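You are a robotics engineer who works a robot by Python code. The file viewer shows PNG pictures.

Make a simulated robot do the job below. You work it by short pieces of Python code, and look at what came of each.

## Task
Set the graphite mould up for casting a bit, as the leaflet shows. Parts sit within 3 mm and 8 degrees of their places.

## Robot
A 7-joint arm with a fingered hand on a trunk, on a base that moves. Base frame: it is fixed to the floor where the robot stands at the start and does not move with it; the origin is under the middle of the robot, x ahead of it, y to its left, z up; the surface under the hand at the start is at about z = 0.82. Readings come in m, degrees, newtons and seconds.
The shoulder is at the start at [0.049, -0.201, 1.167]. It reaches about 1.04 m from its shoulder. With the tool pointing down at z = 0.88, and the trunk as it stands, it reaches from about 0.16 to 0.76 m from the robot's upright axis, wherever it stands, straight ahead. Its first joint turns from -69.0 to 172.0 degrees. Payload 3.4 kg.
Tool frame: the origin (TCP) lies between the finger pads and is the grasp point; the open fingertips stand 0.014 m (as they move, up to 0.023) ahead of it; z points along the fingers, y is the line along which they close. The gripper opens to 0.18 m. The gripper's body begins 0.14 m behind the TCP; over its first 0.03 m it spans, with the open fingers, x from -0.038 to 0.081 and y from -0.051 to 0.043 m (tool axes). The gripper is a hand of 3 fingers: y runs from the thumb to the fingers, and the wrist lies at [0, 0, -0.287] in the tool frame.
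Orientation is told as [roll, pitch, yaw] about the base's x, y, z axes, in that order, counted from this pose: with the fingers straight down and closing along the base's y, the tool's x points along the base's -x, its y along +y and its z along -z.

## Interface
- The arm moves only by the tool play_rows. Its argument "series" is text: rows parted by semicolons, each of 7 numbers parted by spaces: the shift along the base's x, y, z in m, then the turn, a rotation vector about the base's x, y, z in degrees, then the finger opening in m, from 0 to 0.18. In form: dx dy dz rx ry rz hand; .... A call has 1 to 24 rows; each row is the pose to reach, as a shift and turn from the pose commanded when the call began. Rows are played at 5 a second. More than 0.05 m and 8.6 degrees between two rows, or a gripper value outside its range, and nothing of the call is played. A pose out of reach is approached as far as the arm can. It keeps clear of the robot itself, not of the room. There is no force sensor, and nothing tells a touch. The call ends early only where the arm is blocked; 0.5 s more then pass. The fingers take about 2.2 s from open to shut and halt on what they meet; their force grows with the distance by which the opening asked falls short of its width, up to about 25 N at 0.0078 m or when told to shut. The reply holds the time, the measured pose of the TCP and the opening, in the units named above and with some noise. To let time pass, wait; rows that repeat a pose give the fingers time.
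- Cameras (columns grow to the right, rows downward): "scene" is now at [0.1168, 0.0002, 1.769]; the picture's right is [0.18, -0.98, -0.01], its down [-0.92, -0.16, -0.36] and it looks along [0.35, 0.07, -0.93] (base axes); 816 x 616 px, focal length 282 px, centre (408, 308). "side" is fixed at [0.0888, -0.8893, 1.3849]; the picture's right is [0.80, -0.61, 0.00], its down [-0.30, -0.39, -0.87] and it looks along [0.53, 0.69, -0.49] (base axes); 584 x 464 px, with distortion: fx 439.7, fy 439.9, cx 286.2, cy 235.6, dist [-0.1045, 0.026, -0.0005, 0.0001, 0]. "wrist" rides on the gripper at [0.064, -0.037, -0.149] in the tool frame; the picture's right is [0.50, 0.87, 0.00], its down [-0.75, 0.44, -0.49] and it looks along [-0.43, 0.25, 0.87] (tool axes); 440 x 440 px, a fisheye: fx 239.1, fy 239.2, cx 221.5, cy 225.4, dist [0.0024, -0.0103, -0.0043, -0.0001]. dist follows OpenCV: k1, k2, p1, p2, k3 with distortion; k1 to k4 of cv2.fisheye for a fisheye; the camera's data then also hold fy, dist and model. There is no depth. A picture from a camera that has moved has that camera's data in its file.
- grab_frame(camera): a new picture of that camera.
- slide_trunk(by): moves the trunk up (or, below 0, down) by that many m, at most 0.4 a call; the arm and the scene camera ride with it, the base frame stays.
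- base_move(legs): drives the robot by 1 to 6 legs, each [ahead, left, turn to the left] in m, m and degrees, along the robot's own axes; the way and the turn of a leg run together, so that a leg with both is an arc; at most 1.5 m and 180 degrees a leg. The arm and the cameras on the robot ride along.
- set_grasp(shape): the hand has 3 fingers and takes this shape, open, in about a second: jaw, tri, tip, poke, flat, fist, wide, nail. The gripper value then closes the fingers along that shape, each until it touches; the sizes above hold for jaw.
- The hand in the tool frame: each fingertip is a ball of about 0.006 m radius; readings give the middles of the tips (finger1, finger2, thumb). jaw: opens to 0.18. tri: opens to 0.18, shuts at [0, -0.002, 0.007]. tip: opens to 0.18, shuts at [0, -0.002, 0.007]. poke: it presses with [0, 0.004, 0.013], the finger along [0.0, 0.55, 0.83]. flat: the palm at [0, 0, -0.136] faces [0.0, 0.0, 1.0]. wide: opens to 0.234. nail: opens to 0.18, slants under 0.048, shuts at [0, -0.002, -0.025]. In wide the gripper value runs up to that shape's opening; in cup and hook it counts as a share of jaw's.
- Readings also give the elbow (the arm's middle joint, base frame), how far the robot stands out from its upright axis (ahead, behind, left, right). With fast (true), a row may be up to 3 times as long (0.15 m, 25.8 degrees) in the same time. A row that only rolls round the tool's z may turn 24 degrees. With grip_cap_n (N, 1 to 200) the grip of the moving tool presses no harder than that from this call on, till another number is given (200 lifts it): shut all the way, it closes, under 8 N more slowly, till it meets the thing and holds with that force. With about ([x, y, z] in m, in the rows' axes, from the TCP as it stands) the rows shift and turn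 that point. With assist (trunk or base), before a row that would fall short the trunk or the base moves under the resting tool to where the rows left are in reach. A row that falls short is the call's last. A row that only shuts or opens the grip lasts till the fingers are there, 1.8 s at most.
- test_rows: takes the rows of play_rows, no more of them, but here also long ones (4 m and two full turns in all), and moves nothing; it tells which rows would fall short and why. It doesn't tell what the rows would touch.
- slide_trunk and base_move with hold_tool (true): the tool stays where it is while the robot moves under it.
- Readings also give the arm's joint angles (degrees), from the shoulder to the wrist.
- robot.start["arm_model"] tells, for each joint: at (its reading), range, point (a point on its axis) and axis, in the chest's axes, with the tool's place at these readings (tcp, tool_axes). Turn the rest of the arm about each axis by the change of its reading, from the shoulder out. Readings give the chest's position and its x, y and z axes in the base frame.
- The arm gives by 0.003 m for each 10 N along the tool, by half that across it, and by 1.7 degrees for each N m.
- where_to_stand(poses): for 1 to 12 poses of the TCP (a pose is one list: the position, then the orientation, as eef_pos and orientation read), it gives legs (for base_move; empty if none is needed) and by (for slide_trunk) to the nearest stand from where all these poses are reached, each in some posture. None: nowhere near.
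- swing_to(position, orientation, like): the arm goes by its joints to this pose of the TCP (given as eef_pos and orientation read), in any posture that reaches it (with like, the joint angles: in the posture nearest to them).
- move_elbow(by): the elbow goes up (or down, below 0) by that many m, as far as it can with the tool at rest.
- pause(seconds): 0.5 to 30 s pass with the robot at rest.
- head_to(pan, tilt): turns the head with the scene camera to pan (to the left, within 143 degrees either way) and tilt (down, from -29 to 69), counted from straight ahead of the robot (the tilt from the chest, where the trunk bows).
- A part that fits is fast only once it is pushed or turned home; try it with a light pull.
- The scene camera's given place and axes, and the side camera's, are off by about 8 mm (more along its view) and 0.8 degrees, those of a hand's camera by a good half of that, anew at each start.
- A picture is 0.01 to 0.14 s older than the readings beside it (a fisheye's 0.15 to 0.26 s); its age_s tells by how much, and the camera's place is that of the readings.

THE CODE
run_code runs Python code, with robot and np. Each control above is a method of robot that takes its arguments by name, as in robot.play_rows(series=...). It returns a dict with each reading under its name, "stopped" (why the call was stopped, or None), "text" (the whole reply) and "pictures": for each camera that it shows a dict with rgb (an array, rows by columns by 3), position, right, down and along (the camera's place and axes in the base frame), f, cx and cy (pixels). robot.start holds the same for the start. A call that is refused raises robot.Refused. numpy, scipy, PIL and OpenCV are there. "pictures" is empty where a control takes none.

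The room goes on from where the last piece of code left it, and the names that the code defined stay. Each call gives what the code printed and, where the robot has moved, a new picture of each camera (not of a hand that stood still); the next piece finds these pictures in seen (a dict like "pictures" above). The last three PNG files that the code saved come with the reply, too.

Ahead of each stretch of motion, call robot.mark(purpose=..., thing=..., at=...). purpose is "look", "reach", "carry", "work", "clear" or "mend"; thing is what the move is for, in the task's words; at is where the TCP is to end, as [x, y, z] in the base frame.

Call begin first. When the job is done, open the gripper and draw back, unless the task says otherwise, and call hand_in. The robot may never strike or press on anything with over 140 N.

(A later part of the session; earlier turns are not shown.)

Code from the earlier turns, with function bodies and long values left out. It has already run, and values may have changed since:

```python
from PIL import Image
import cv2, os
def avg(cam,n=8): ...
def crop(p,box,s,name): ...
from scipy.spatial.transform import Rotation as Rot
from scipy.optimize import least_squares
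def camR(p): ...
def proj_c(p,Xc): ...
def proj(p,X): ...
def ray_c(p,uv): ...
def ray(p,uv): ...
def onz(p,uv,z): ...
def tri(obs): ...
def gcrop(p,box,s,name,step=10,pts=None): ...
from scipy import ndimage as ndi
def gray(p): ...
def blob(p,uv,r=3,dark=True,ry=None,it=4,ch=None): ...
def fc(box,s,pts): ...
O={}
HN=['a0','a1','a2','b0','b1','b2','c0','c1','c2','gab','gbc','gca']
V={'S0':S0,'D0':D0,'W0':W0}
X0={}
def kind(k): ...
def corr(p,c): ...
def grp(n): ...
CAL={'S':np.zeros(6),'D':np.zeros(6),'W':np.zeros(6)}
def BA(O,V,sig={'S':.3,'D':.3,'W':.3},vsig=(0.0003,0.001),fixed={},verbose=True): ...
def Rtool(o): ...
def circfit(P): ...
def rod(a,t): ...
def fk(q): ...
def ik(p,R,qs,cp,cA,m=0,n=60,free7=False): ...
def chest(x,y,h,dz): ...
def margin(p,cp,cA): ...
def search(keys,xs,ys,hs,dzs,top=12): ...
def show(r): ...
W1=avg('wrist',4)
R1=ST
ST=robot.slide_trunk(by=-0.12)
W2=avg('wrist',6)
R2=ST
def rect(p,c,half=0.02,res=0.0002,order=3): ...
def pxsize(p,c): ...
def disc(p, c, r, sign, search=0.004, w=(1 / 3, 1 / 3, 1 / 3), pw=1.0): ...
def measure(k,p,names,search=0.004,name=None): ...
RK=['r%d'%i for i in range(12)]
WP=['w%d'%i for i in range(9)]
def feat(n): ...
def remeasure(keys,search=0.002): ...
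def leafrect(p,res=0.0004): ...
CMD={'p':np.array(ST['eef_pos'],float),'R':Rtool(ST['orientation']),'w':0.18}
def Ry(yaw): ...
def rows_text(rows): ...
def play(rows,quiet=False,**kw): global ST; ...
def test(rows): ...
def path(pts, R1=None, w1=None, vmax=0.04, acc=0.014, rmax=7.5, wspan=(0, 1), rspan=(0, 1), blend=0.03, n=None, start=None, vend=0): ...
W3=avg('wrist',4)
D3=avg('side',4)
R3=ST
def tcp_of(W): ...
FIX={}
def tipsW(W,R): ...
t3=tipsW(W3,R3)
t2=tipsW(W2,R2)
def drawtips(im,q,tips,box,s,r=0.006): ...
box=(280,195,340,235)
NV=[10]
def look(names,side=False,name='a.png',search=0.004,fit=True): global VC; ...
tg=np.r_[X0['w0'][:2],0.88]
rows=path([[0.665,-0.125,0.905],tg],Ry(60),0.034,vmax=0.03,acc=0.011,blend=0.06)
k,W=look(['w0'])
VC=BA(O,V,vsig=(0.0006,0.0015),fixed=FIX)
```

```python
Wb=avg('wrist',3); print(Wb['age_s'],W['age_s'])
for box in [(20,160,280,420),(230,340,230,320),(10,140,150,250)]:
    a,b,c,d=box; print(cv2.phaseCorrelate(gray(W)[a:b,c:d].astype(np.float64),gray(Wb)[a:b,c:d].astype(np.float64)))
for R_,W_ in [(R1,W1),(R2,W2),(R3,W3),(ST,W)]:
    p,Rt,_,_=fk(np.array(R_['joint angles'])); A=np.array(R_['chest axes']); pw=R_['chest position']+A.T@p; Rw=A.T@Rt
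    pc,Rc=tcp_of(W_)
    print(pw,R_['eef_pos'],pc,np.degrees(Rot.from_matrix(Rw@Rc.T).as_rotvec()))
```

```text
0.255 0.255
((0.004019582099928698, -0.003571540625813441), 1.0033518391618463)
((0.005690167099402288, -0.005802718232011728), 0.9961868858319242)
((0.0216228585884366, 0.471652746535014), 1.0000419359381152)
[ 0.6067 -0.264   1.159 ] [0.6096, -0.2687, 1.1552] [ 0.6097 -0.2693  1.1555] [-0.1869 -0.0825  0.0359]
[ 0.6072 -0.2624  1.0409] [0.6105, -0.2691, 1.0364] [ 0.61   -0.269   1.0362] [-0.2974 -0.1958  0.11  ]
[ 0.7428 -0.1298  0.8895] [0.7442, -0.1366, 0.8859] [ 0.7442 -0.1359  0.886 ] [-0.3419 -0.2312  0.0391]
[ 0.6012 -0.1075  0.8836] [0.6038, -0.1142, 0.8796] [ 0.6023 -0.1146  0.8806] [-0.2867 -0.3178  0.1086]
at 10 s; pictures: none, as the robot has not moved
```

```python
def movecam(q,c0,e):
    q=dict(q); Re=Rot.from_rotvec(e[3:]).as_matrix(); R=np.array([q['right'],q['down'],q['along']])@Re.T
    q['position']=c0+e[:3]+Re@(q['position']-c0); q['right'],q['down'],q['along']=R; return q
WS=np.array([.001,.001,.001,.004,.004,.01]); DV={}
def BA(O,V,sig={'S':.25,'D':.25,'W':.25},verbose=True,only=None):
    names=[n for n in O if len(O[n])>=2 or (len(O[n])==1 and grp(n)!=n)]; gs=sorted(set(grp(n) for n in names))
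    views=sorted(set(k for n in names for k in O[n]))
    x0=[CAL['S'],CAL['D'],CAL['W'],np.concatenate([DV.get(k,np.zeros(6)) for k in views])]
    x0+=[np.array([X0[n][:2] for n in names]).ravel(),np.array([np.mean([X0[n][2] for n in names if grp(n)==g]) for g in gs])]
    x0=np.concatenate(x0); nv=len(views); gi=np.array([gs.index(grp(n)) for n in names])
    idx={k:[i for i,n in enumerate(names) if k in O[n]] for k in views}
    uv={k:np.array([O[names[i]][k] for i in idx[k]]) for k in views}
    c0={k:(tcp_of(V[k])[0] if k[0]=='W' else V[k]['position']) for k in views}
    def un(x):
        C={'S':x[:6],'D':x[6:12],'W':x[12:18]}; dv=x[18:18+6*nv].reshape(-1,6)
        xy=x[18+6*nv:18+6*nv+2*len(names)].reshape(-1,2); z=x[18+6*nv+2*len(names):]
        return C,dv,np.c_[xy,z[gi]]
    cache={}
    def cam(k,C,d):
        key=(k,C.tobytes(),d.tobytes())
        if key not in cache:
            q=movecam(corr(V[k],C),c0[k],d); cache[key]=(q,camR(q))
        return cache[key]
    def f(x):
        C,dv,X=un(x); r=[]
        for j,k in enumerate(views):
            q,Rq=cam(k,C[k[0]],dv[j]); r.append(((proj_c(q,(X[idx[k]]-q['position'])@Rq.T)-uv[k])/sig[k[0]]).ravel())
            r.append(dv[j]/{'W':WS,'S':np.array([.001]*3+[.003]*3),'D':np.full(6,1e-5)}[k[0]])
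            if k in FIX:
                qq,Rq=cam(k,C[k[0]],np.zeros(6))
                for Xf,uf in FIX[k]: r.append((proj(qq,Xf)[0]-uf)/0.5)
        for k,(a,b) in {'S':(.006,.009),'D':(.006,.009),'W':(.003,.005)}.items():
            r.append(C[k]/np.array([a,a,1.5*a,b,b,b]))
        return np.concatenate(r)
    s=least_squares(f,x0,loss='soft_l1',f_scale=2,x_scale=1e-3,max_nfev=25)
    C,dv,X=un(s.x)
    for k in C: CAL[k]=C[k].copy()
    for n,x in zip(names,X): X0[n]=x.copy()
    out={}
    for j,k in enumerate(views):
        DV[k]=dv[j].copy(); q=cam(k,C[k[0]],dv[j])[0]; out[k]=q; e=proj(q,X[idx[k]])-uv[k]
        if verbose and (only is None or k in only): print(k,'rms',np.sqrt((e**2).mean()).round(2),'worst',names[idx[k][np.abs(e).max(1).argmax()]],np.abs(e).max().round(1),'dv',(dv[j][:3]*1000).round(1),np.degrees(dv[j][3:]).round(2))
    if verbose:
        for k in C: print(k,(C[k][:3]*1000).round(1),np.degrees(C[k][3:]).round(2))
    return out
VC=BA(O,V,verbose=False); remeasure(['W11','W3']); VC=BA(O,V)
for n in ['r0','r11','a0','c2','w0','w1','w2','w4','g0']: print(n,X0[n])
print('true tcp',tcp_of(W)[0]+DV[k][:3])
```

```text
D0 rms 0.12 worst g2 0.4 dv [ 0. -0. -0.] [-0. -0.  0.]
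S0 rms 0.12 worst w4 0.4 dv [ 0.6 -0.5 -0.2] [ 0.   -0.    0.01]
S1 rms 0.08 worst r0 0.3 dv [-0.1  0.1 -0. ] [0.01 0.02 0.01]
S2 rms 0.13 worst w7 0.4 dv [-0.6  0.1  0.1] [ 0.06 -0.01  0.02]
W0 rms 0.14 worst blank 0.5 dv [-0.4  0.4  0.5] [ 0.   -0.21  0.05]
W1 rms 0.11 worst g1 0.3 dv [-0.4 -0.2  0.2] [ 0.05  0.11 -0.  ]
W11 rms 0.09 worst g0 0.3 dv [2.2 0.3 0.5] [-0.1  -0.09 -1.02]
W2 rms 0.14 worst w0 0.5 dv [-0.8  0.3  0.4] [ 0.1  -0.01  0.14]
W3 rms 0.21 worst g2 0.5 dv [ 0.1 -0.3 -1.7] [-0.01  0.03 -0.04]
S [7.8 6.7 7. ] [ 0.21 -1.02 -0.06]
D [ 5.8  2.1 -0.8] [-0.21  0.02 -0.19]
W [ 2.6  3.7 -6.5] [-0.21 -0.02  0.31]
r0 [ 0.5341 -0.1594  0.8336]
r11 [ 0.3984 -0.2333  0.8336]
a0 [0.5632 0.0283 0.8698]
c2 [ 0.5161 -0.0295  0.8698]
w0 [ 0.6056 -0.1149  0.845 ]
w1 [ 0.606  -0.1708  0.845 ]
w2 [ 0.6433 -0.273   0.845 ]
w4 [ 0.8423 -0.3258  0.845 ]
g0 [ 0.6105 -0.2075  0.8707]
true tcp [ 0.6045 -0.1143  0.8811]
at 10 s; pictures: none, as the robot has not moved
```

```python
TRUE={'p':tcp_of(W)[0]+DV[k][:3]}
def rel(des): return CMD['p']+np.array(des)-TRUE['p']
des=np.r_[X0['w0'][:2],0.847]; tg=rel(des)
rows=path([np.r_[tg[:2],CMD['p'][2]-0.015],tg],None,0.027,vmax=0.012,acc=0.007,blend=0.01); print(len(rows))
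robot.mark(purpose='reach',thing='white pin',at=des.tolist())
rows+= [(tg,CMD['R'],0.0)]
play(rows,grip_cap_n=7); print(ST['fingertips'])
k,W=look([])
gcrop(W,(160,160,290,260),9,'a.png'); D=avg('side',3); gcrop(D,(230,205,300,265),12,'b.png')
```

```text
5
t 13.1 pos [0.6047, -0.114, 0.8465] ori [-0.1, -0.2, 59.9] w 0.0081 q [11.7, 121.8, 3.3, 128.6, -65.2, 69.9, 78.3] base [0.1477, 0.0962, 12.1] stopped None
   err mm [-2.4  0.4  0.6] deg [ 0.12 -0.19 -0.1 ]
[[0.0089, 0.0054, 0.0076], [-0.0109, 0.0058, 0.0079], [-0.0002, -0.0086, 0.0061]]
W12 tcp [ 0.6046 -0.1132  0.8466] err [-2.5  1.1  0.7] rot err [ 0.09 -0.2  -0.12]
at 13 s; pictures: scene, wrist, side, a.png, b.png
```

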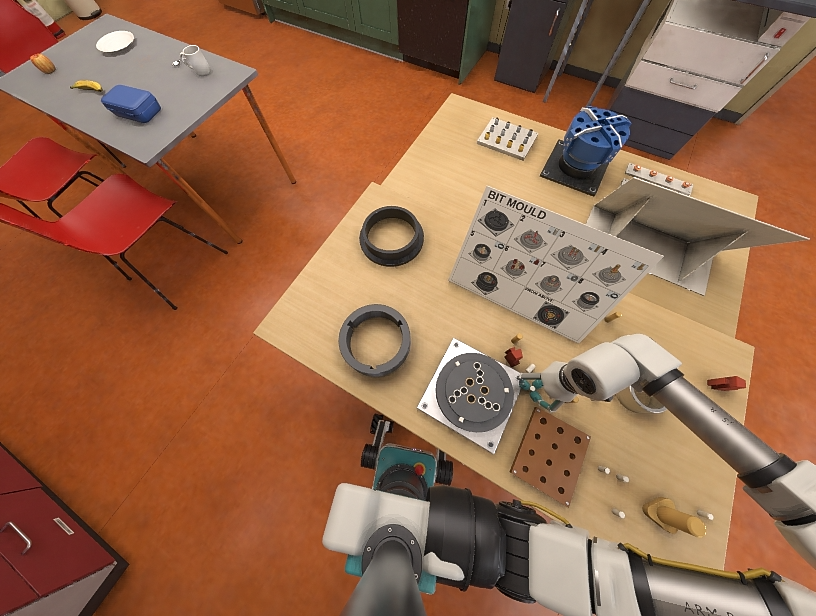

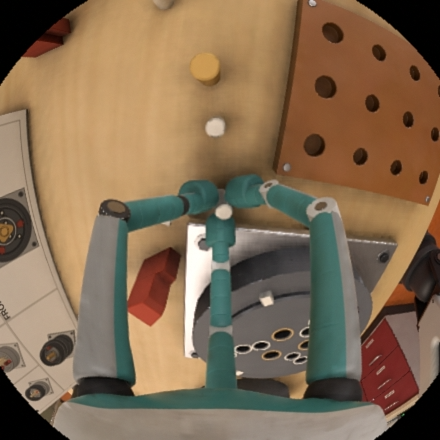

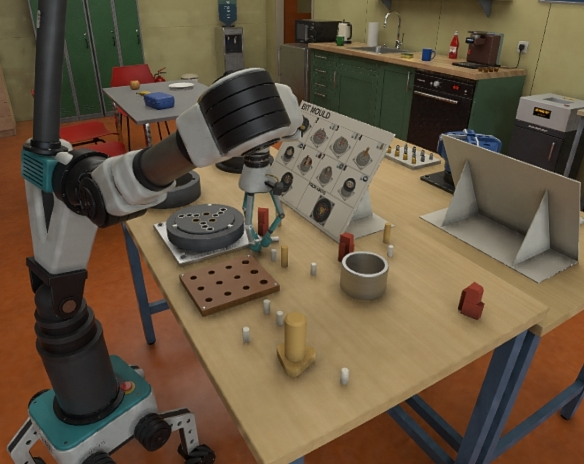

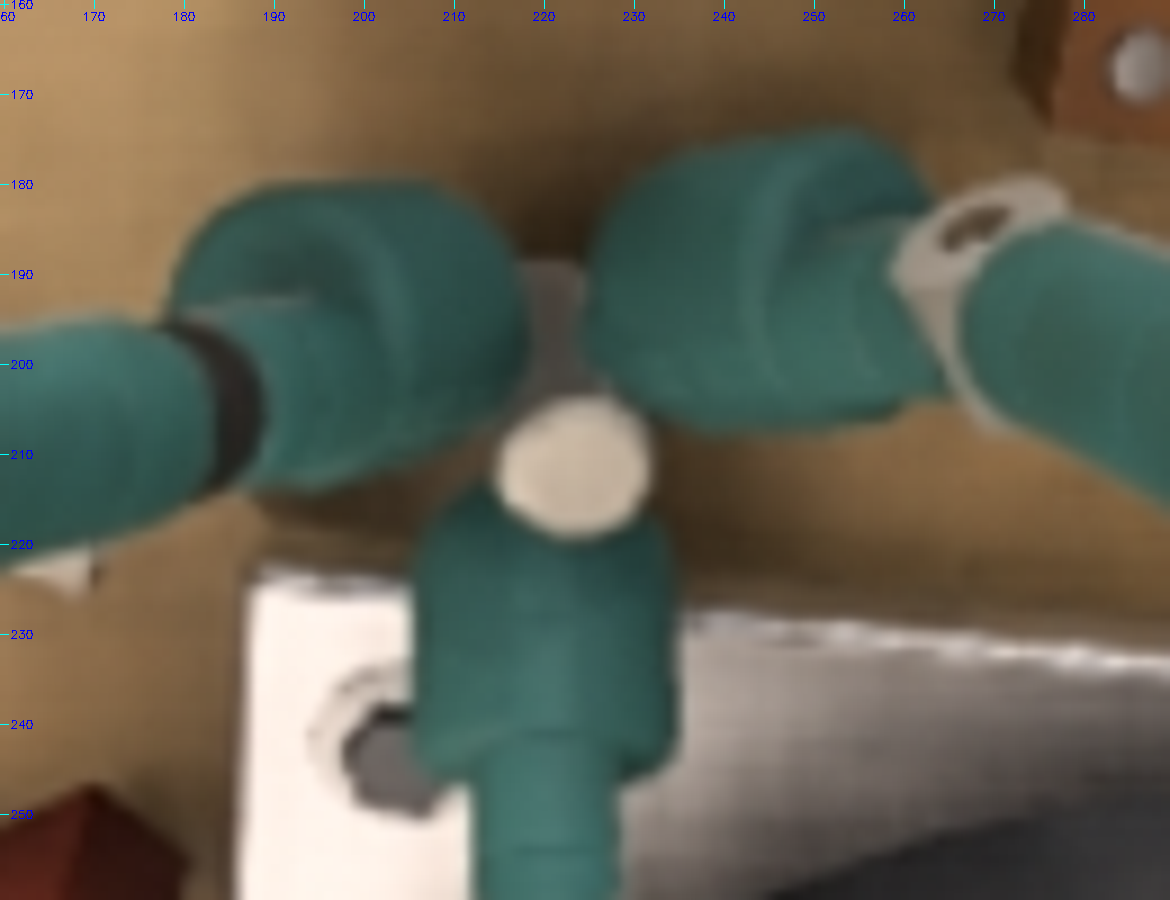

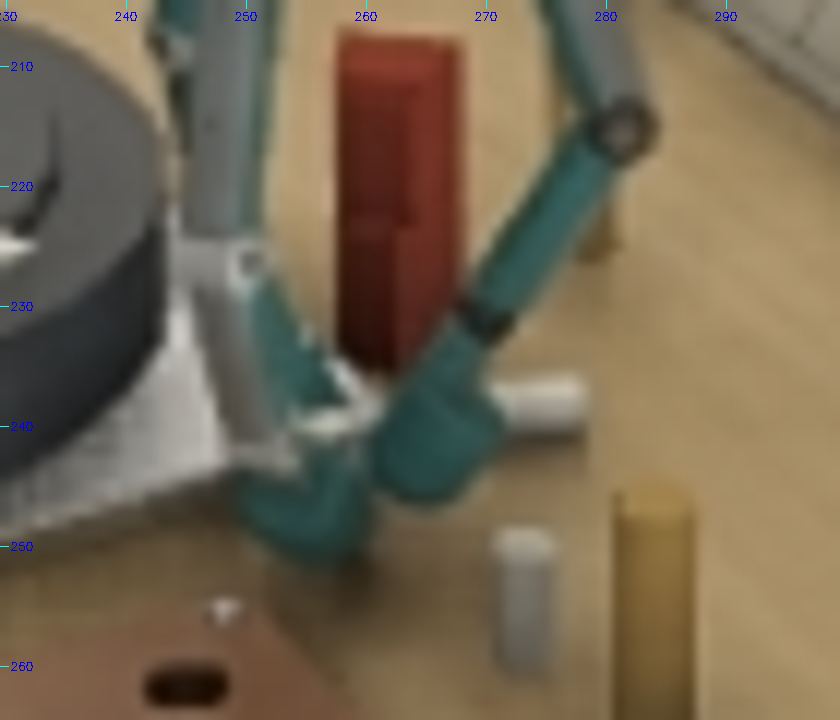

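```python
def visible(q,W,X,r):
    # feature inside the picture and not covered by the teal/grey fingers
    uv=proj(q,X)[0]
    if np.hypot(uv[0]-220,uv[1]-222)>235 or not(12<uv[0]<428 and 12<uv[1]<385): return False
    th=np.linspace(0,2*np.pi,16,endpoint=False); P=proj(q,X+np.c_[np.cos(th),np.sin(th),0*th]*(r+0.0025)); P=np.clip(np.round(P).astype(int),0,439)
    return not FM[P[:,1],P[:,0]].any()
def fingermask(W):
    a=W['f32']; teal=(a[:,:,1]>a[:,:,0]*1.25)&(a[:,:,2]>a[:,:,0]*1.15)
    teal=ndi.binary_opening(teal,iterations=1); m=ndi.binary_dilation(teal,iterations=2)
    # grey flanks lie outside the teal strips of the two near fingers
    for y in range(190,400):
        xs=np.where(teal[y,:175])[0]
        if len(xs): m[y,max(0,xs.min()-34):xs.min()+1]=True
        xs=np.where(teal[y,270:])[0]+270
        if len(xs): m[y,xs.max():xs.max()+20]=True
    m[235:400,208:233]=True; m[388:]=True
    return m
GONE={'w3'}; FILLED=set()
def locate(search=0.005,names=None,name='a.png',skip=(),keep=True,n=3):
    global FM
    NV[0]+=1; k='W%d'%NV[0]; W=avg('wrist',n); W['R']=dict(ST); FM=fingermask(W); q0_=corr(W,CAL['W']); c0=tcp_of(W)[0]
    e=np.zeros(6); e[:3]=(np.array(ST['eef_pos'])-c0)*.5; e[3:]=DV.get('last',np.zeros(6))[3:]*[0,0,.5]
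    cand=[n for n in (names or RK+HN+WP+['g0','g1','g2']) if n not in GONE and n not in FILLED and n not in skip]
    use=[]
    for it,srch in enumerate((search,0.0025,0.0015)):
        q=movecam(q0_,c0,e); use=[];uvs=[]
        for n in cand:
            r,s,w,pw=feat(n)
            if visible(q,W,X0[n],r) and pxsize(q,X0[n])<0.0024:
                c,sc=disc(q,X0[n],r,s,srch,w,pw)
                if sc>(12 if pw==1 else 2.5): use.append(n); uvs.append(proj(q,c)[0])
        if not use: break
        uvs=np.array(uvs); Xs=np.array([X0[n] for n in use])
        f=lambda e: np.r_[((proj(movecam(q0_,c0,e),Xs)-uvs)/.25).ravel(),e/WS]
        e=least_squares(f,e,loss='cauchy',f_scale=3,x_scale=1e-3).x
    q=movecam(q0_,c0,e); V[k]=W; VC[k]=q; DV[k]=e.copy(); DV['last']=e.copy()
    res=np.linalg.norm(proj(q,Xs)-uvs,axis=1) if use else np.array([])
    if keep:
        for n,uv,r_ in zip(use,uvs,res):
            if r_<0.9: O[n][k]=uv
    TRUE['p']=c0+e[:3]; TRUE['R']=Rot.from_rotvec(e[3:]).as_matrix()@tcp_of(W)[1]; TRUE['q']=q; TRUE['W']=W
    print(k,'n',len(use),'med res',np.median(res).round(2) if use else None,'bad',[(n,round(r_,1)) for n,r_ in zip(use,res) if r_>0.9],'tcp',TRUE['p'],'-cmd',((TRUE['p']-CMD['p'])*1000).round(1),'-read',((TRUE['p']-ST['eef_pos'])*1000).round(1),'rot',np.degrees(Rot.from_matrix(TRUE['R']@CMD['R'].T).as_rotvec()).round(2))
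    return k,W,q
GONE.add('w0')
k,W,q=locate()
def cyl(q,top,bot,r,n=32):
    ax=top-bot; ax/=np.linalg.norm(ax); a=np.cross(ax,[1,0,0.]); a/=np.linalg.norm(a); b=np.cross(ax,a); th=np.linspace(0,2*np.pi,n,endpoint=False); c=r*(np.outer(np.cos(th),a)+np.outer(np.sin(th),b))
    return np.r_[proj(q,top+c),proj(q,bot+c)]
c,sc=disc(q,X0['w0'],0.006,1,0.004,(.5,.2,.3),.5); print('top',c,(c-X0['w0'])*1000,'in tool',TRUE['R'].T@(c-TRUE['p'])*1000)
print('bottom (old place) in tool',TRUE['R'].T@(X0['w0']-[0,0,.025]-TRUE['p'])*1000)
def tipc(ft):
    ft=np.array(ft); c,r,_=circfit(ft); return c*1000,r*1000
print(tipc(ST['fingertips']))
gcrop(W,(195,175,250,230),18,'a.png',pts=cyl(q,c,X0['w0']-[0,0,.025],.006))
```

```text
W13 n 16 med res 0.12 bad [] tcp [ 0.6039 -0.1144  0.8465] -cmd [-3.2 -0.1  0.6] -read [-0.8 -0.4  0. ] rot [ 0.04 -0.18 -0.01]
top [ 0.6014 -0.1107  0.845 ] [-4.2  4.2  0. ] in tool [-1.9589  4.0584  1.4921]
bottom (old place) in tool [-0.3682 -1.6198 26.5022]
(array([-1.0742,  1.9257]), np.float64(10.561990306846534))
at 13 s; pictures: a.png
```

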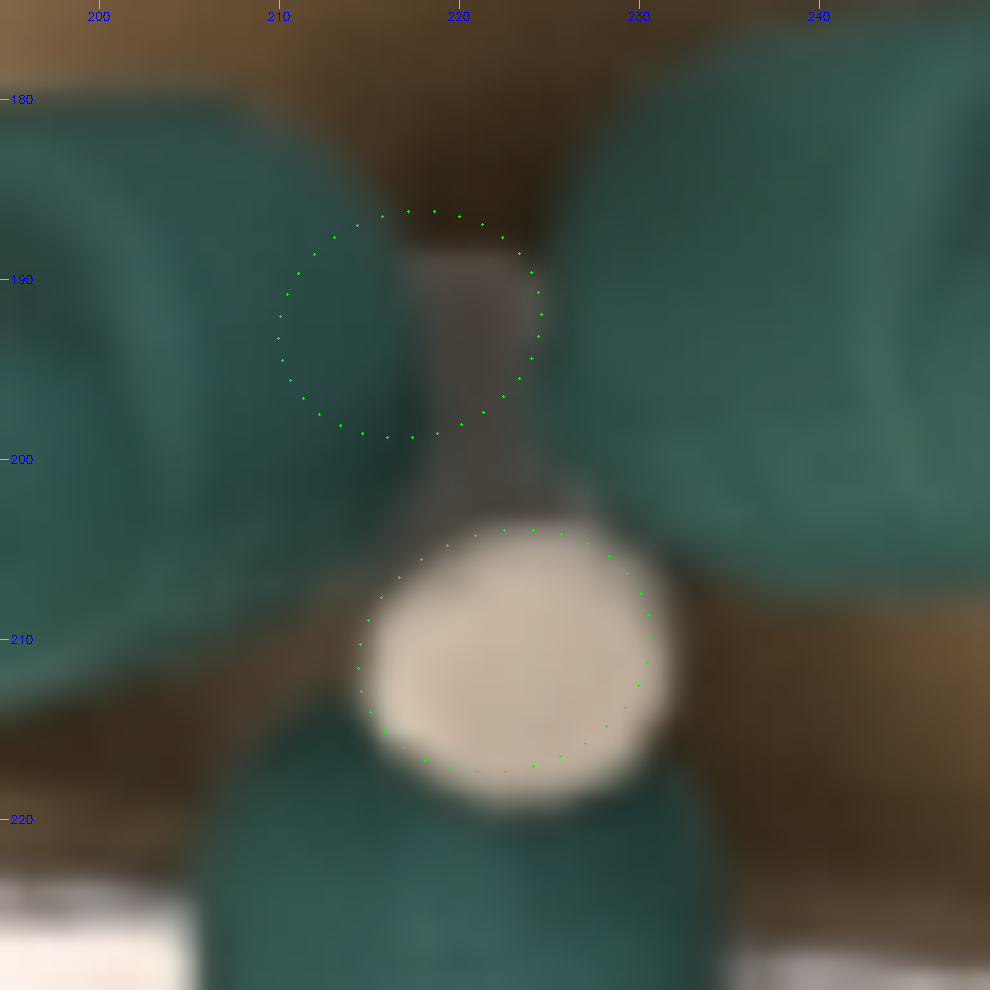

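```python
robot.mark(purpose='mend',thing='white pin',at=X0['w0'].tolist())
p=CMD['p'].copy(); R=CMD['R']
des=np.r_[X0['w0'][:2],0.8465]-TRUE['R']@np.array([-0.0003,0.0008,0]); tg=rel(des); print(tg-p)
play([(p,R,0.012),((p+tg)/2,R,0.017),(tg,R,0.021)]); print(ST['fingertips'],tipc(ST['fingertips']))
k,W,q=locate()
c,sc=disc(q,X0['w0'],0.006,1,0.006,(.5,.2,.3),.5); print('top',c,(c-X0['w0'])*1000,'in tool',TRUE['R'].T@(c-TRUE['p'])*1000)
gcrop(W,(190,170,255,235),16,'a.png',pts=cyl(q,c,c-[0,0,.025],.006))
```

```text
[ 0.0022 -0.0011 -0.    ]
t 14.4 pos [0.6075, -0.1143, 0.8469] ori [-0.1, -0.2, 59.9] w 0.0208 q [11.4, 121.9, 3.4, 128.2, -65.0, 69.9, 78.0] base [0.1477, 0.0962, 12.1] stopped None
   err mm [-1.8  1.2  1. ] deg [ 0.12 -0.19 -0.1 ]
[[0.0146, 0.0082, 0.0063], [-0.0153, 0.0088, 0.0071], [-0.0001, -0.0167, 0.0066]] (array([-0.5139,  0.3335]), np.float64(17.03852069044339))
W14 n 17 med res 0.1 bad [] tcp [ 0.6061 -0.1148  0.8469] -cmd [-3.2  0.7  1. ] -read [-1.4 -0.5 -0. ] rot [ 0.08 -0.09  0.  ]
top [ 0.6039 -0.113   0.845 ] [-1.7   1.85  0.  ] in tool [-0.4482  2.8144  1.8517]
at 14 s; pictures: scene, wrist, side, a.png
```

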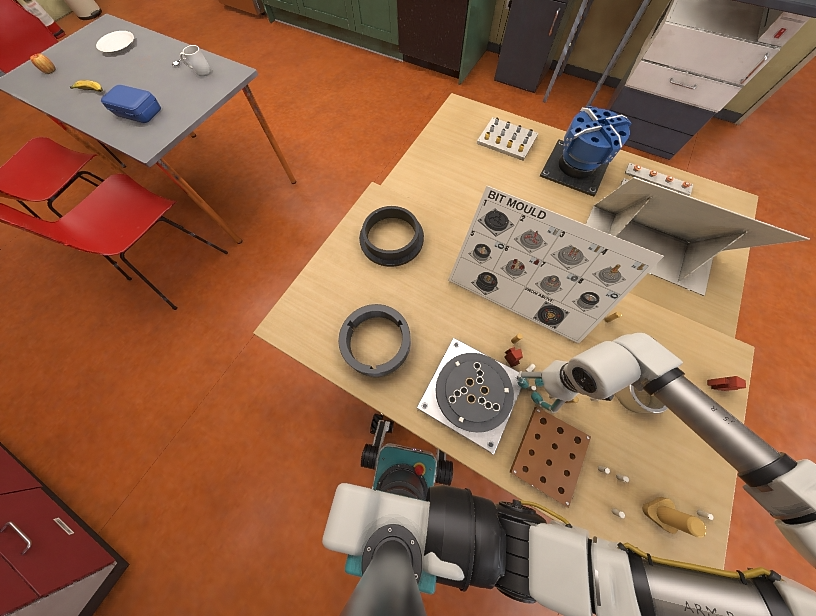

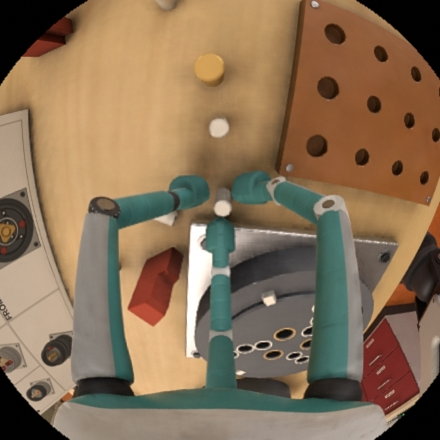

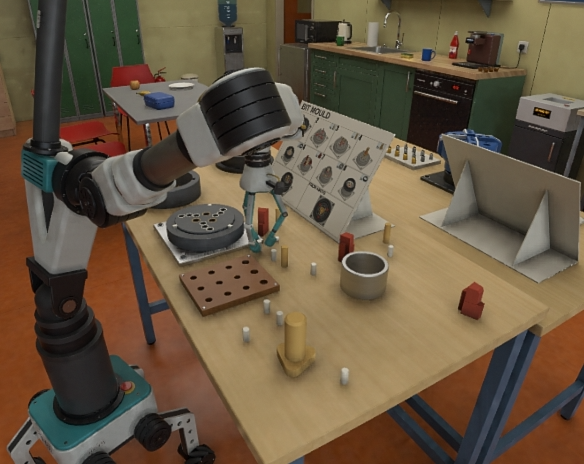

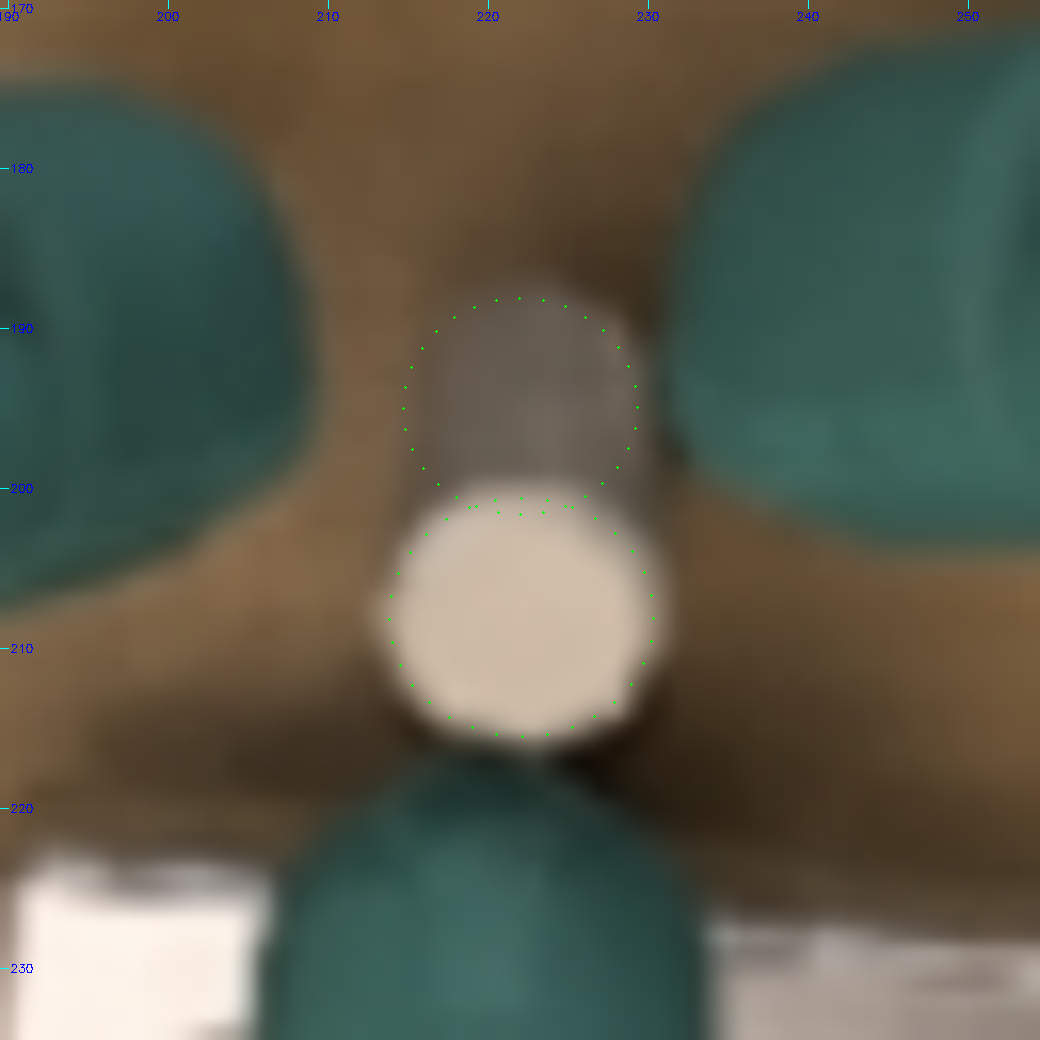

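```python
pin=c.copy()
des=np.r_[pin[:2],0.8468]-TRUE['R']@np.array([-0.0006,0.0013,0]); tg=rel(des); print(tg-CMD['p'])
R=CMD['R']; play([(tg,R,0.0175),(tg,R,0.0)]); print(ST['fingertips'],tipc(ST['fingertips']))
k,W,q=locate()
def pintop(q,guess,r=0.0062,search=0.007):
    c,sc=disc(q,guess,r,1,search,(.7,.1,.2),.5); return c
c=pintop(q,pin); print('top',c,(c-pin)*1000,'in tool',TRUE['R'].T@(c-TRUE['p'])*1000,'foot',TRUE['R'].T@(pin-[0,0,.025]-TRUE['p'])*1000)
gcrop(W,(190,170,255,235),16,'a.png',pts=cyl(q,c,pin-[0,0,.025],.0062))
```

```text
[-0.0014  0.0006 -0.0001]
t 15.5 pos [0.6056, -0.1146, 0.8468] ori [-0.1, -0.2, 59.9] w 0.0144 q [11.4, 121.9, 3.4, 128.3, -65.1, 69.9, 78.1] base [0.1477, 0.0962, 12.1] stopped None
   err mm [-2.3  0.3  1. ] deg [ 0.12 -0.19 -0.1 ]
[[0.01, 0.0048, 0.0058], [-0.0093, 0.0043, 0.0067], [0.0005, -0.0116, 0.0067]] (array([ 0.4844, -0.6395]), np.float64(10.960547655391846))
W15 n 17 med res 0.14 bad [] tcp [ 0.6058 -0.1144  0.8467] -cmd [-2.2  0.4  0.9] -read [ 0.2  0.2 -0.1] rot [ 0.02 -0.12  0.03]
top [ 0.6061 -0.1136  0.845 ] [ 2.15 -0.6   0.  ] in tool [-0.8278  0.1373  1.7176] foot [-0.2391  2.3413 26.7132]
at 16 s; pictures: scene, wrist, side, a.png
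```

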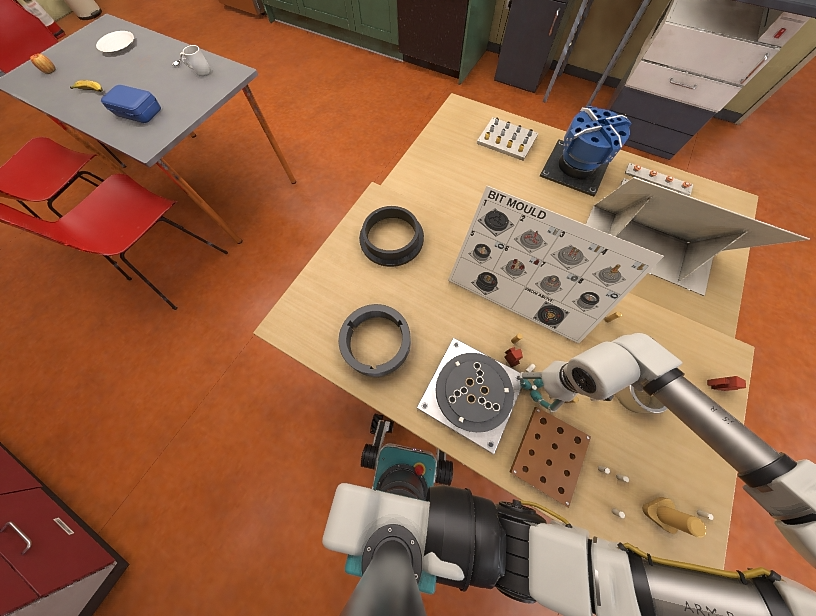

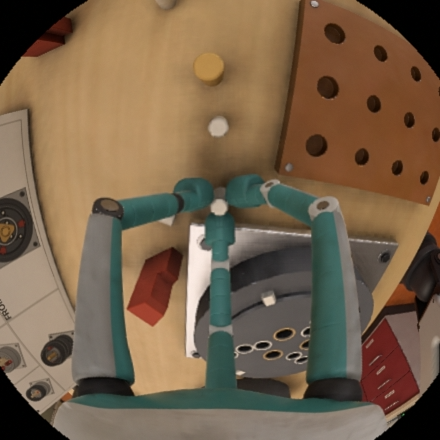

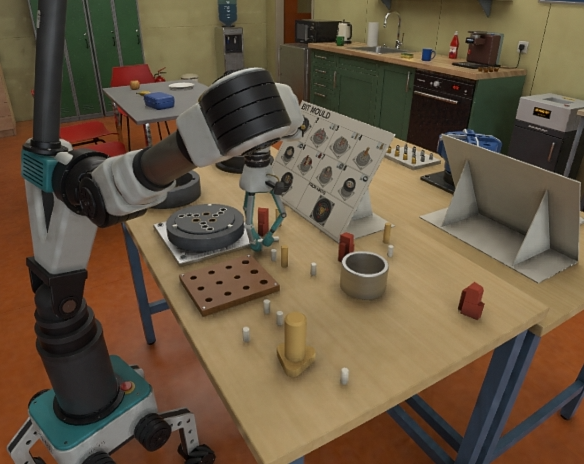

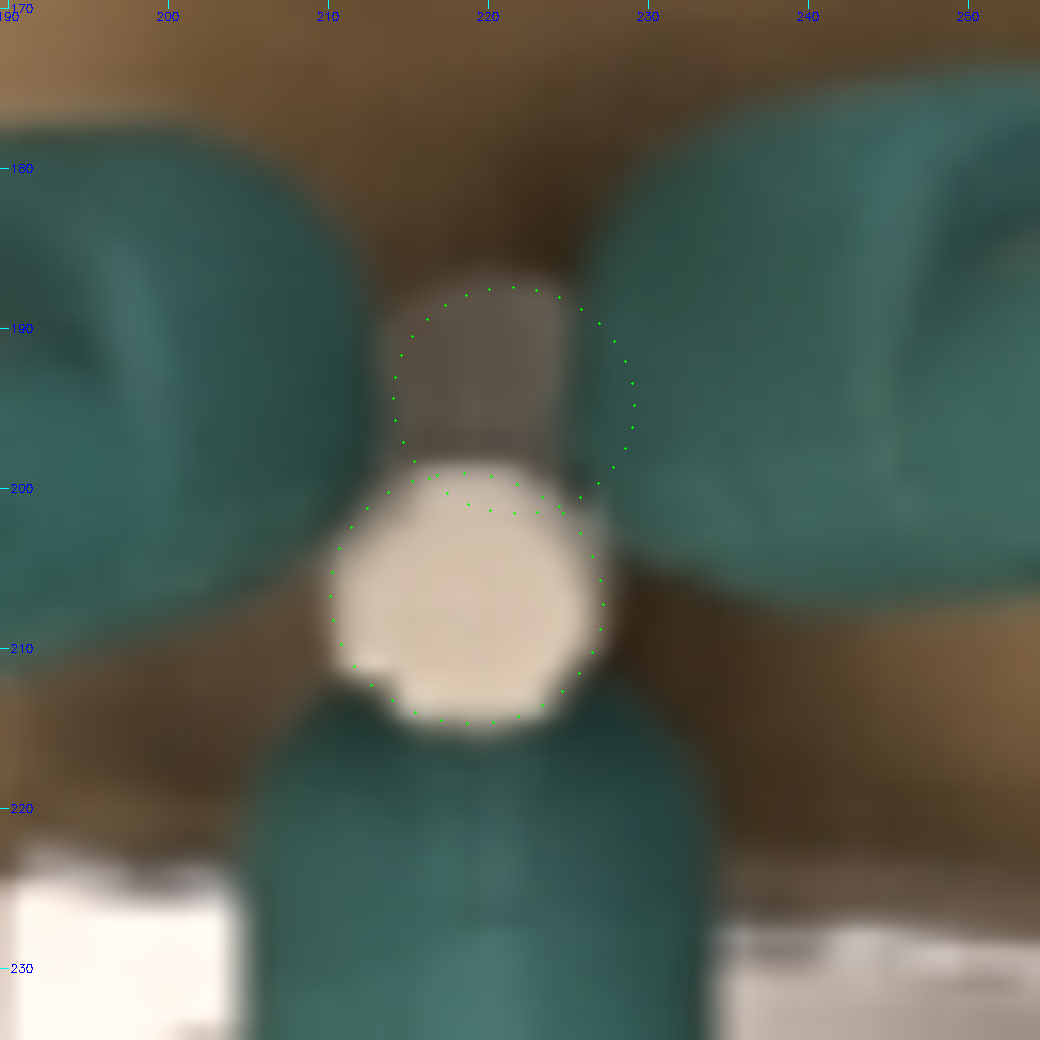

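```python
foot=np.array([-0.0007,0.0013,0.0267])
def over(h,gap,R,foot): return X0[h]+[0,0,gap]-R@foot
des=over('c2',0.008,Ry(60),foot); tg=rel(des)
p=CMD['p']
rows=path([p+[0,0,0.08],tg+[0,0,0.022],tg],Ry(60),None,vmax=0.03,acc=0.009,blend=[0.035,0.03]); print(len(rows))
robot.mark(purpose='carry',thing='white pin',at=over('c2',-0.006,Ry(60),foot).tolist())
play(rows); print(ST['fingertips'],tipc(ST['fingertips']))
k,W,q=locate()
def held(q,zt=0.0017):
    g=TRUE['p']+TRUE['R']@np.array([0,0,zt]); c=pintop(q,g); return c,TRUE['R'].T@(c-TRUE['p'])
c,ct=held(q); print('top in tool',ct*1000,'foot-hole',(TRUE['p']+TRUE['R']@foot-X0['c2'])*1000)
gcrop(W,(190,165,255,230),16,'a.png',pts=np.r_[cyl(q,c,TRUE['p']+TRUE['R']@foot,.0062),cyl(q,X0['c2'],X0['c2']-[0,0,1e-5],.0065)])
gcrop(W,(120,120,330,330),6,'b.png')
D=avg('side',3); gcrop(D,(175,185,245,245),14,'c.png',pts=cyl(VC['D0'],c,TRUE['p']+TRUE['R']@foot,.0062,12))
```

```text
11
t 18.3 pos [0.5164, -0.0306, 0.9046] ori [-0.1, -0.2, 59.9] w 0.0139 q [14.3, 133.6, 16.8, 139.3, -50.0, 66.5, 90.0] base [0.1477, 0.0961, 12.1] stopped None
   err mm [-2.6  0.6  1. ] deg [ 0.12 -0.19 -0.1 ]
[[0.0087, 0.0048, 0.0059], [-0.0093, 0.0043, 0.0067], [0.0005, -0.0116, 0.0067]] (array([-0.1451, -1.0275]), np.float64(10.592196025542728))
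W16 n 14 med res 0.16 bad [] tcp [ 0.5157 -0.0312  0.9049] -cmd [-3.3 -0.   1.3] -read [-0.7 -0.6  0.3] rot [ 0.07 -0.02 -0.03]
top in tool [-0.7359  0.4254  1.7011] foot-hole [-1.1153 -0.4461  8.3593]
at 18 s; pictures: scene, wrist, side, a.png, b.png, c.png
```

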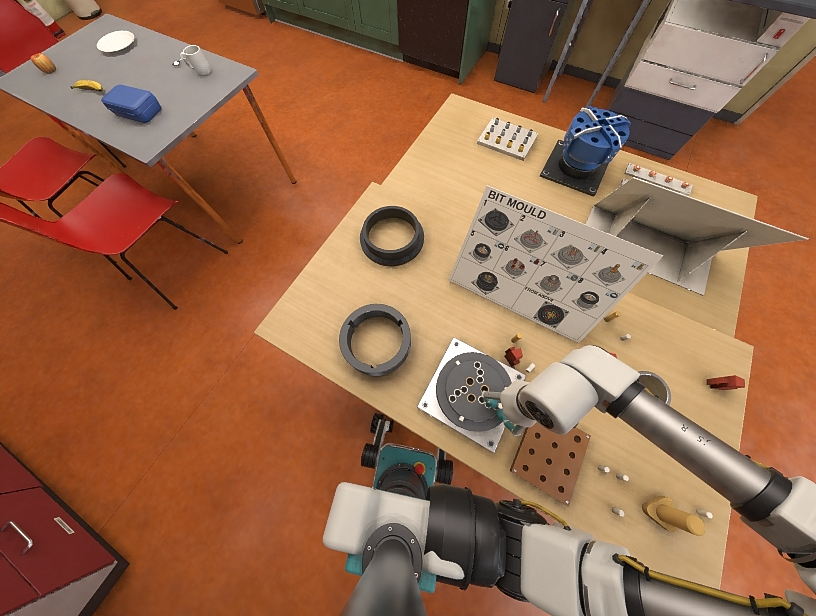

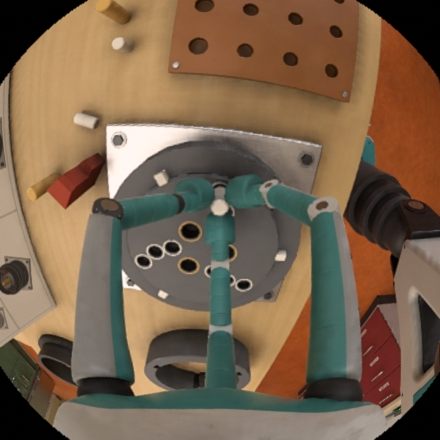

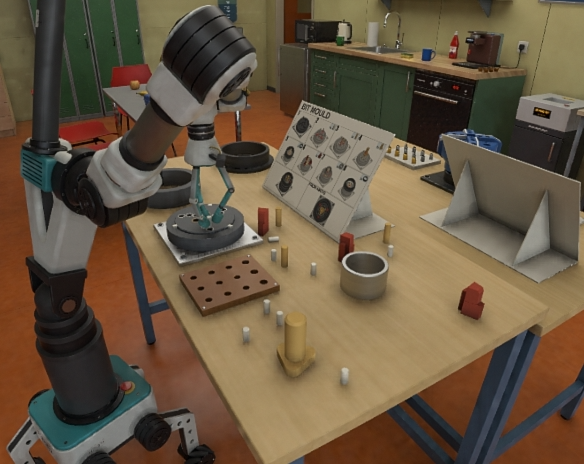

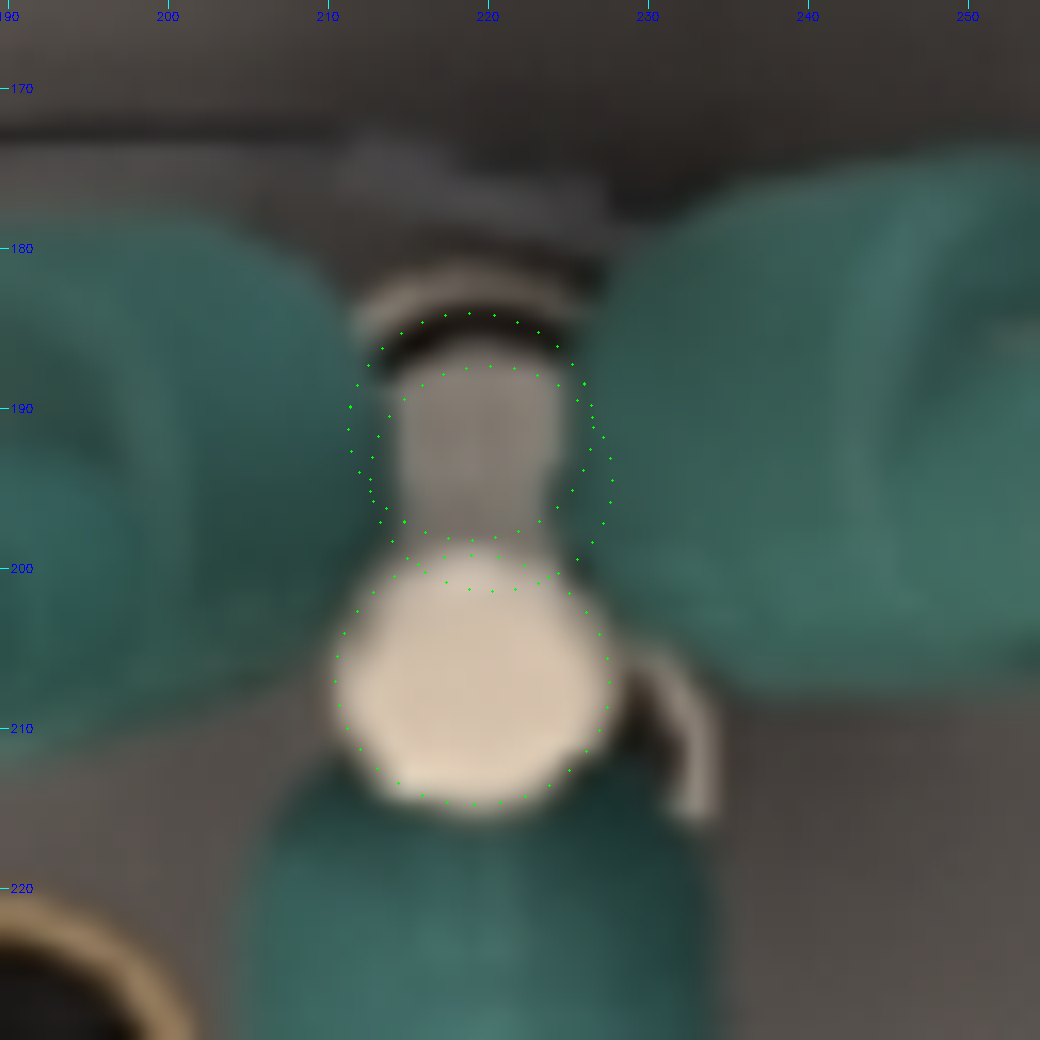

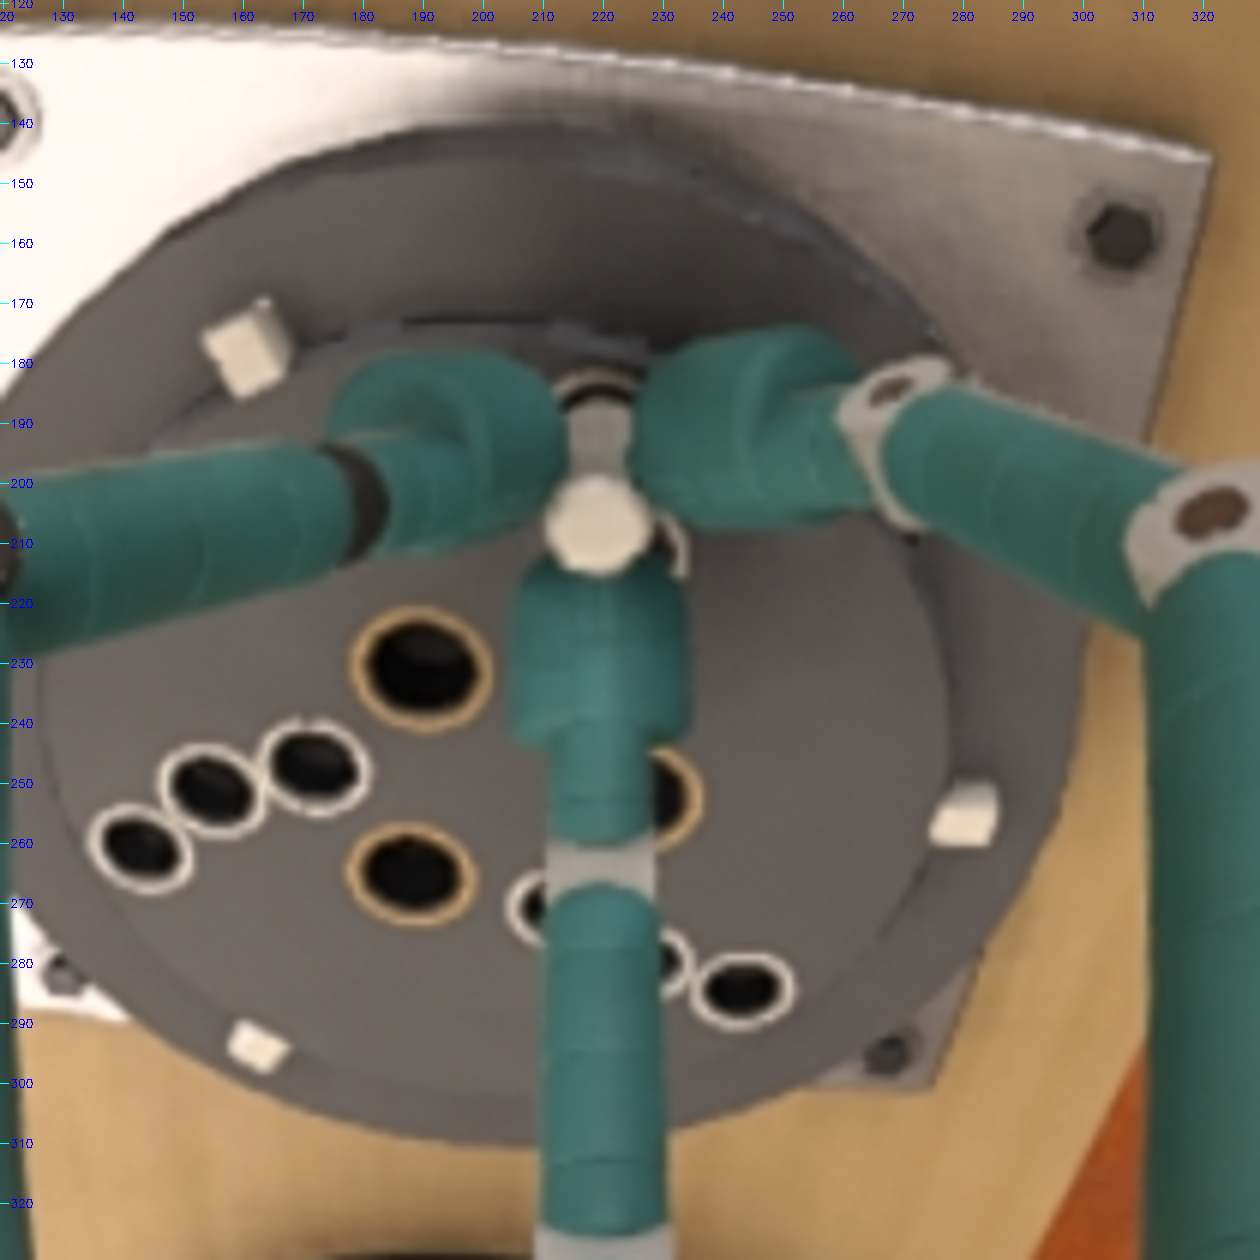

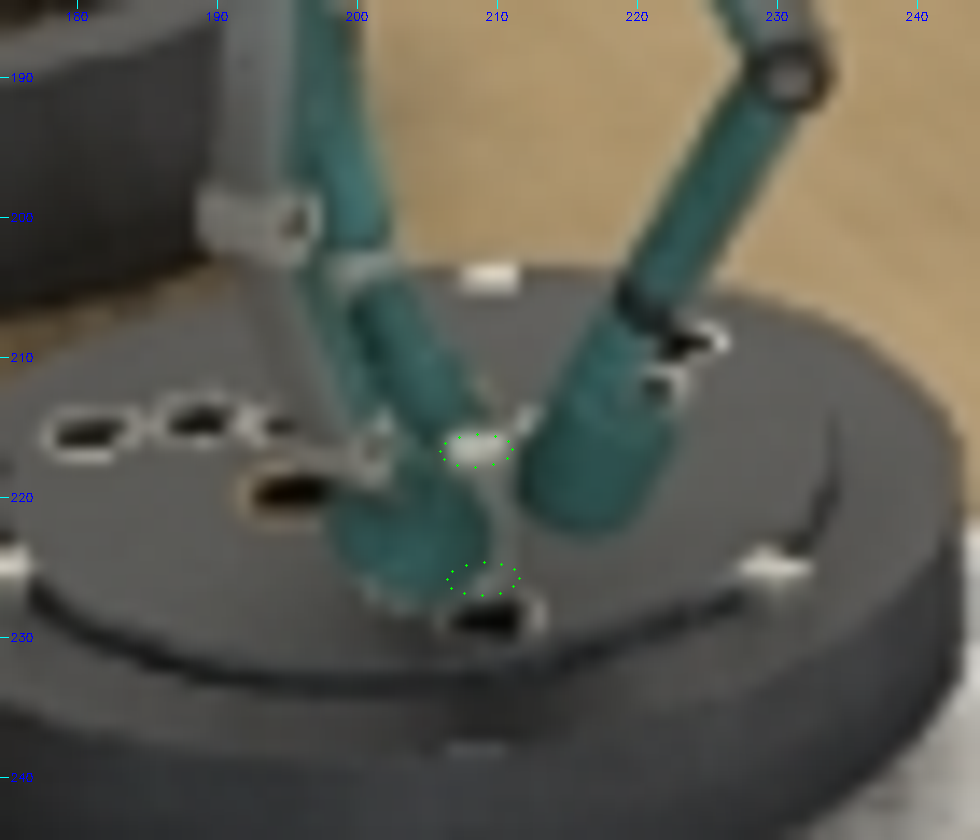

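```python
foot=np.array([-0.0002,0.0008,0.0267])
des=over('c2',-0.006,TRUE['R'],foot); tg=rel(des); print((tg-CMD['p'])*1000)
R=CMD['R']; w=CMD['w']; z0=CMD['p'][2]
rows=[(np.r_[tg[:2],z],R,w) for z in (z0-0.002,z0-0.006,z0-0.010,tg[2])]
play(rows); print(ST['fingertips'],tipc(ST['fingertips']))
k,W,q=locate()
c,ct=held(q); print('top in tool',ct*1000,'foot-hole',(TRUE['p']+TRUE['R']@foot-X0['c2'])*1000)
gcrop(W,(190,165,255,230),16,'a.png',pts=np.r_[cyl(q,c,TRUE['p']+TRUE['R']@foot,.0062),cyl(q,X0['c2'],X0['c2']-[0,0,1e-5],.0073)])
D=avg('side',3); gcrop(D,(175,185,245,245),14,'c.png',pts=cyl(VC['D0'],c,TRUE['p']+TRUE['R']@foot,.0062,12))
```

```text
[  0.9327   1.1292 -14.3585]
t 19.5 pos [0.5178, -0.0301, 0.8908] ori [-0.1, -0.1, 59.9] w 0.0136 q [11.3, 133.0, 17.6, 139.9, -52.5, 65.1, 92.0] base [0.1477, 0.0962, 12.1] stopped None
   err mm [-2.1 -0.   1.6] deg [ 0.04 -0.14 -0.1 ]
[[0.0089, 0.0063, 0.0066], [-0.0093, 0.0043, 0.0067], [-0.0002, -0.0103, 0.0062]] (array([0.362 , 0.1862]), np.float64(10.501264649868036))
W17 n 14 med res 0.22 bad [] tcp [ 0.5165 -0.0302  0.894 ] -cmd [-3.4 -0.2  4.7] -read [-1.3 -0.1  3.2] rot [ 0.11 -0.01  0.02]
top in tool [-0.7647  1.076   1.7022] foot-hole [-0.1219 -0.0995 -2.5817]
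at 20 s; pictures: scene, wrist, side, a.png, c.png
```

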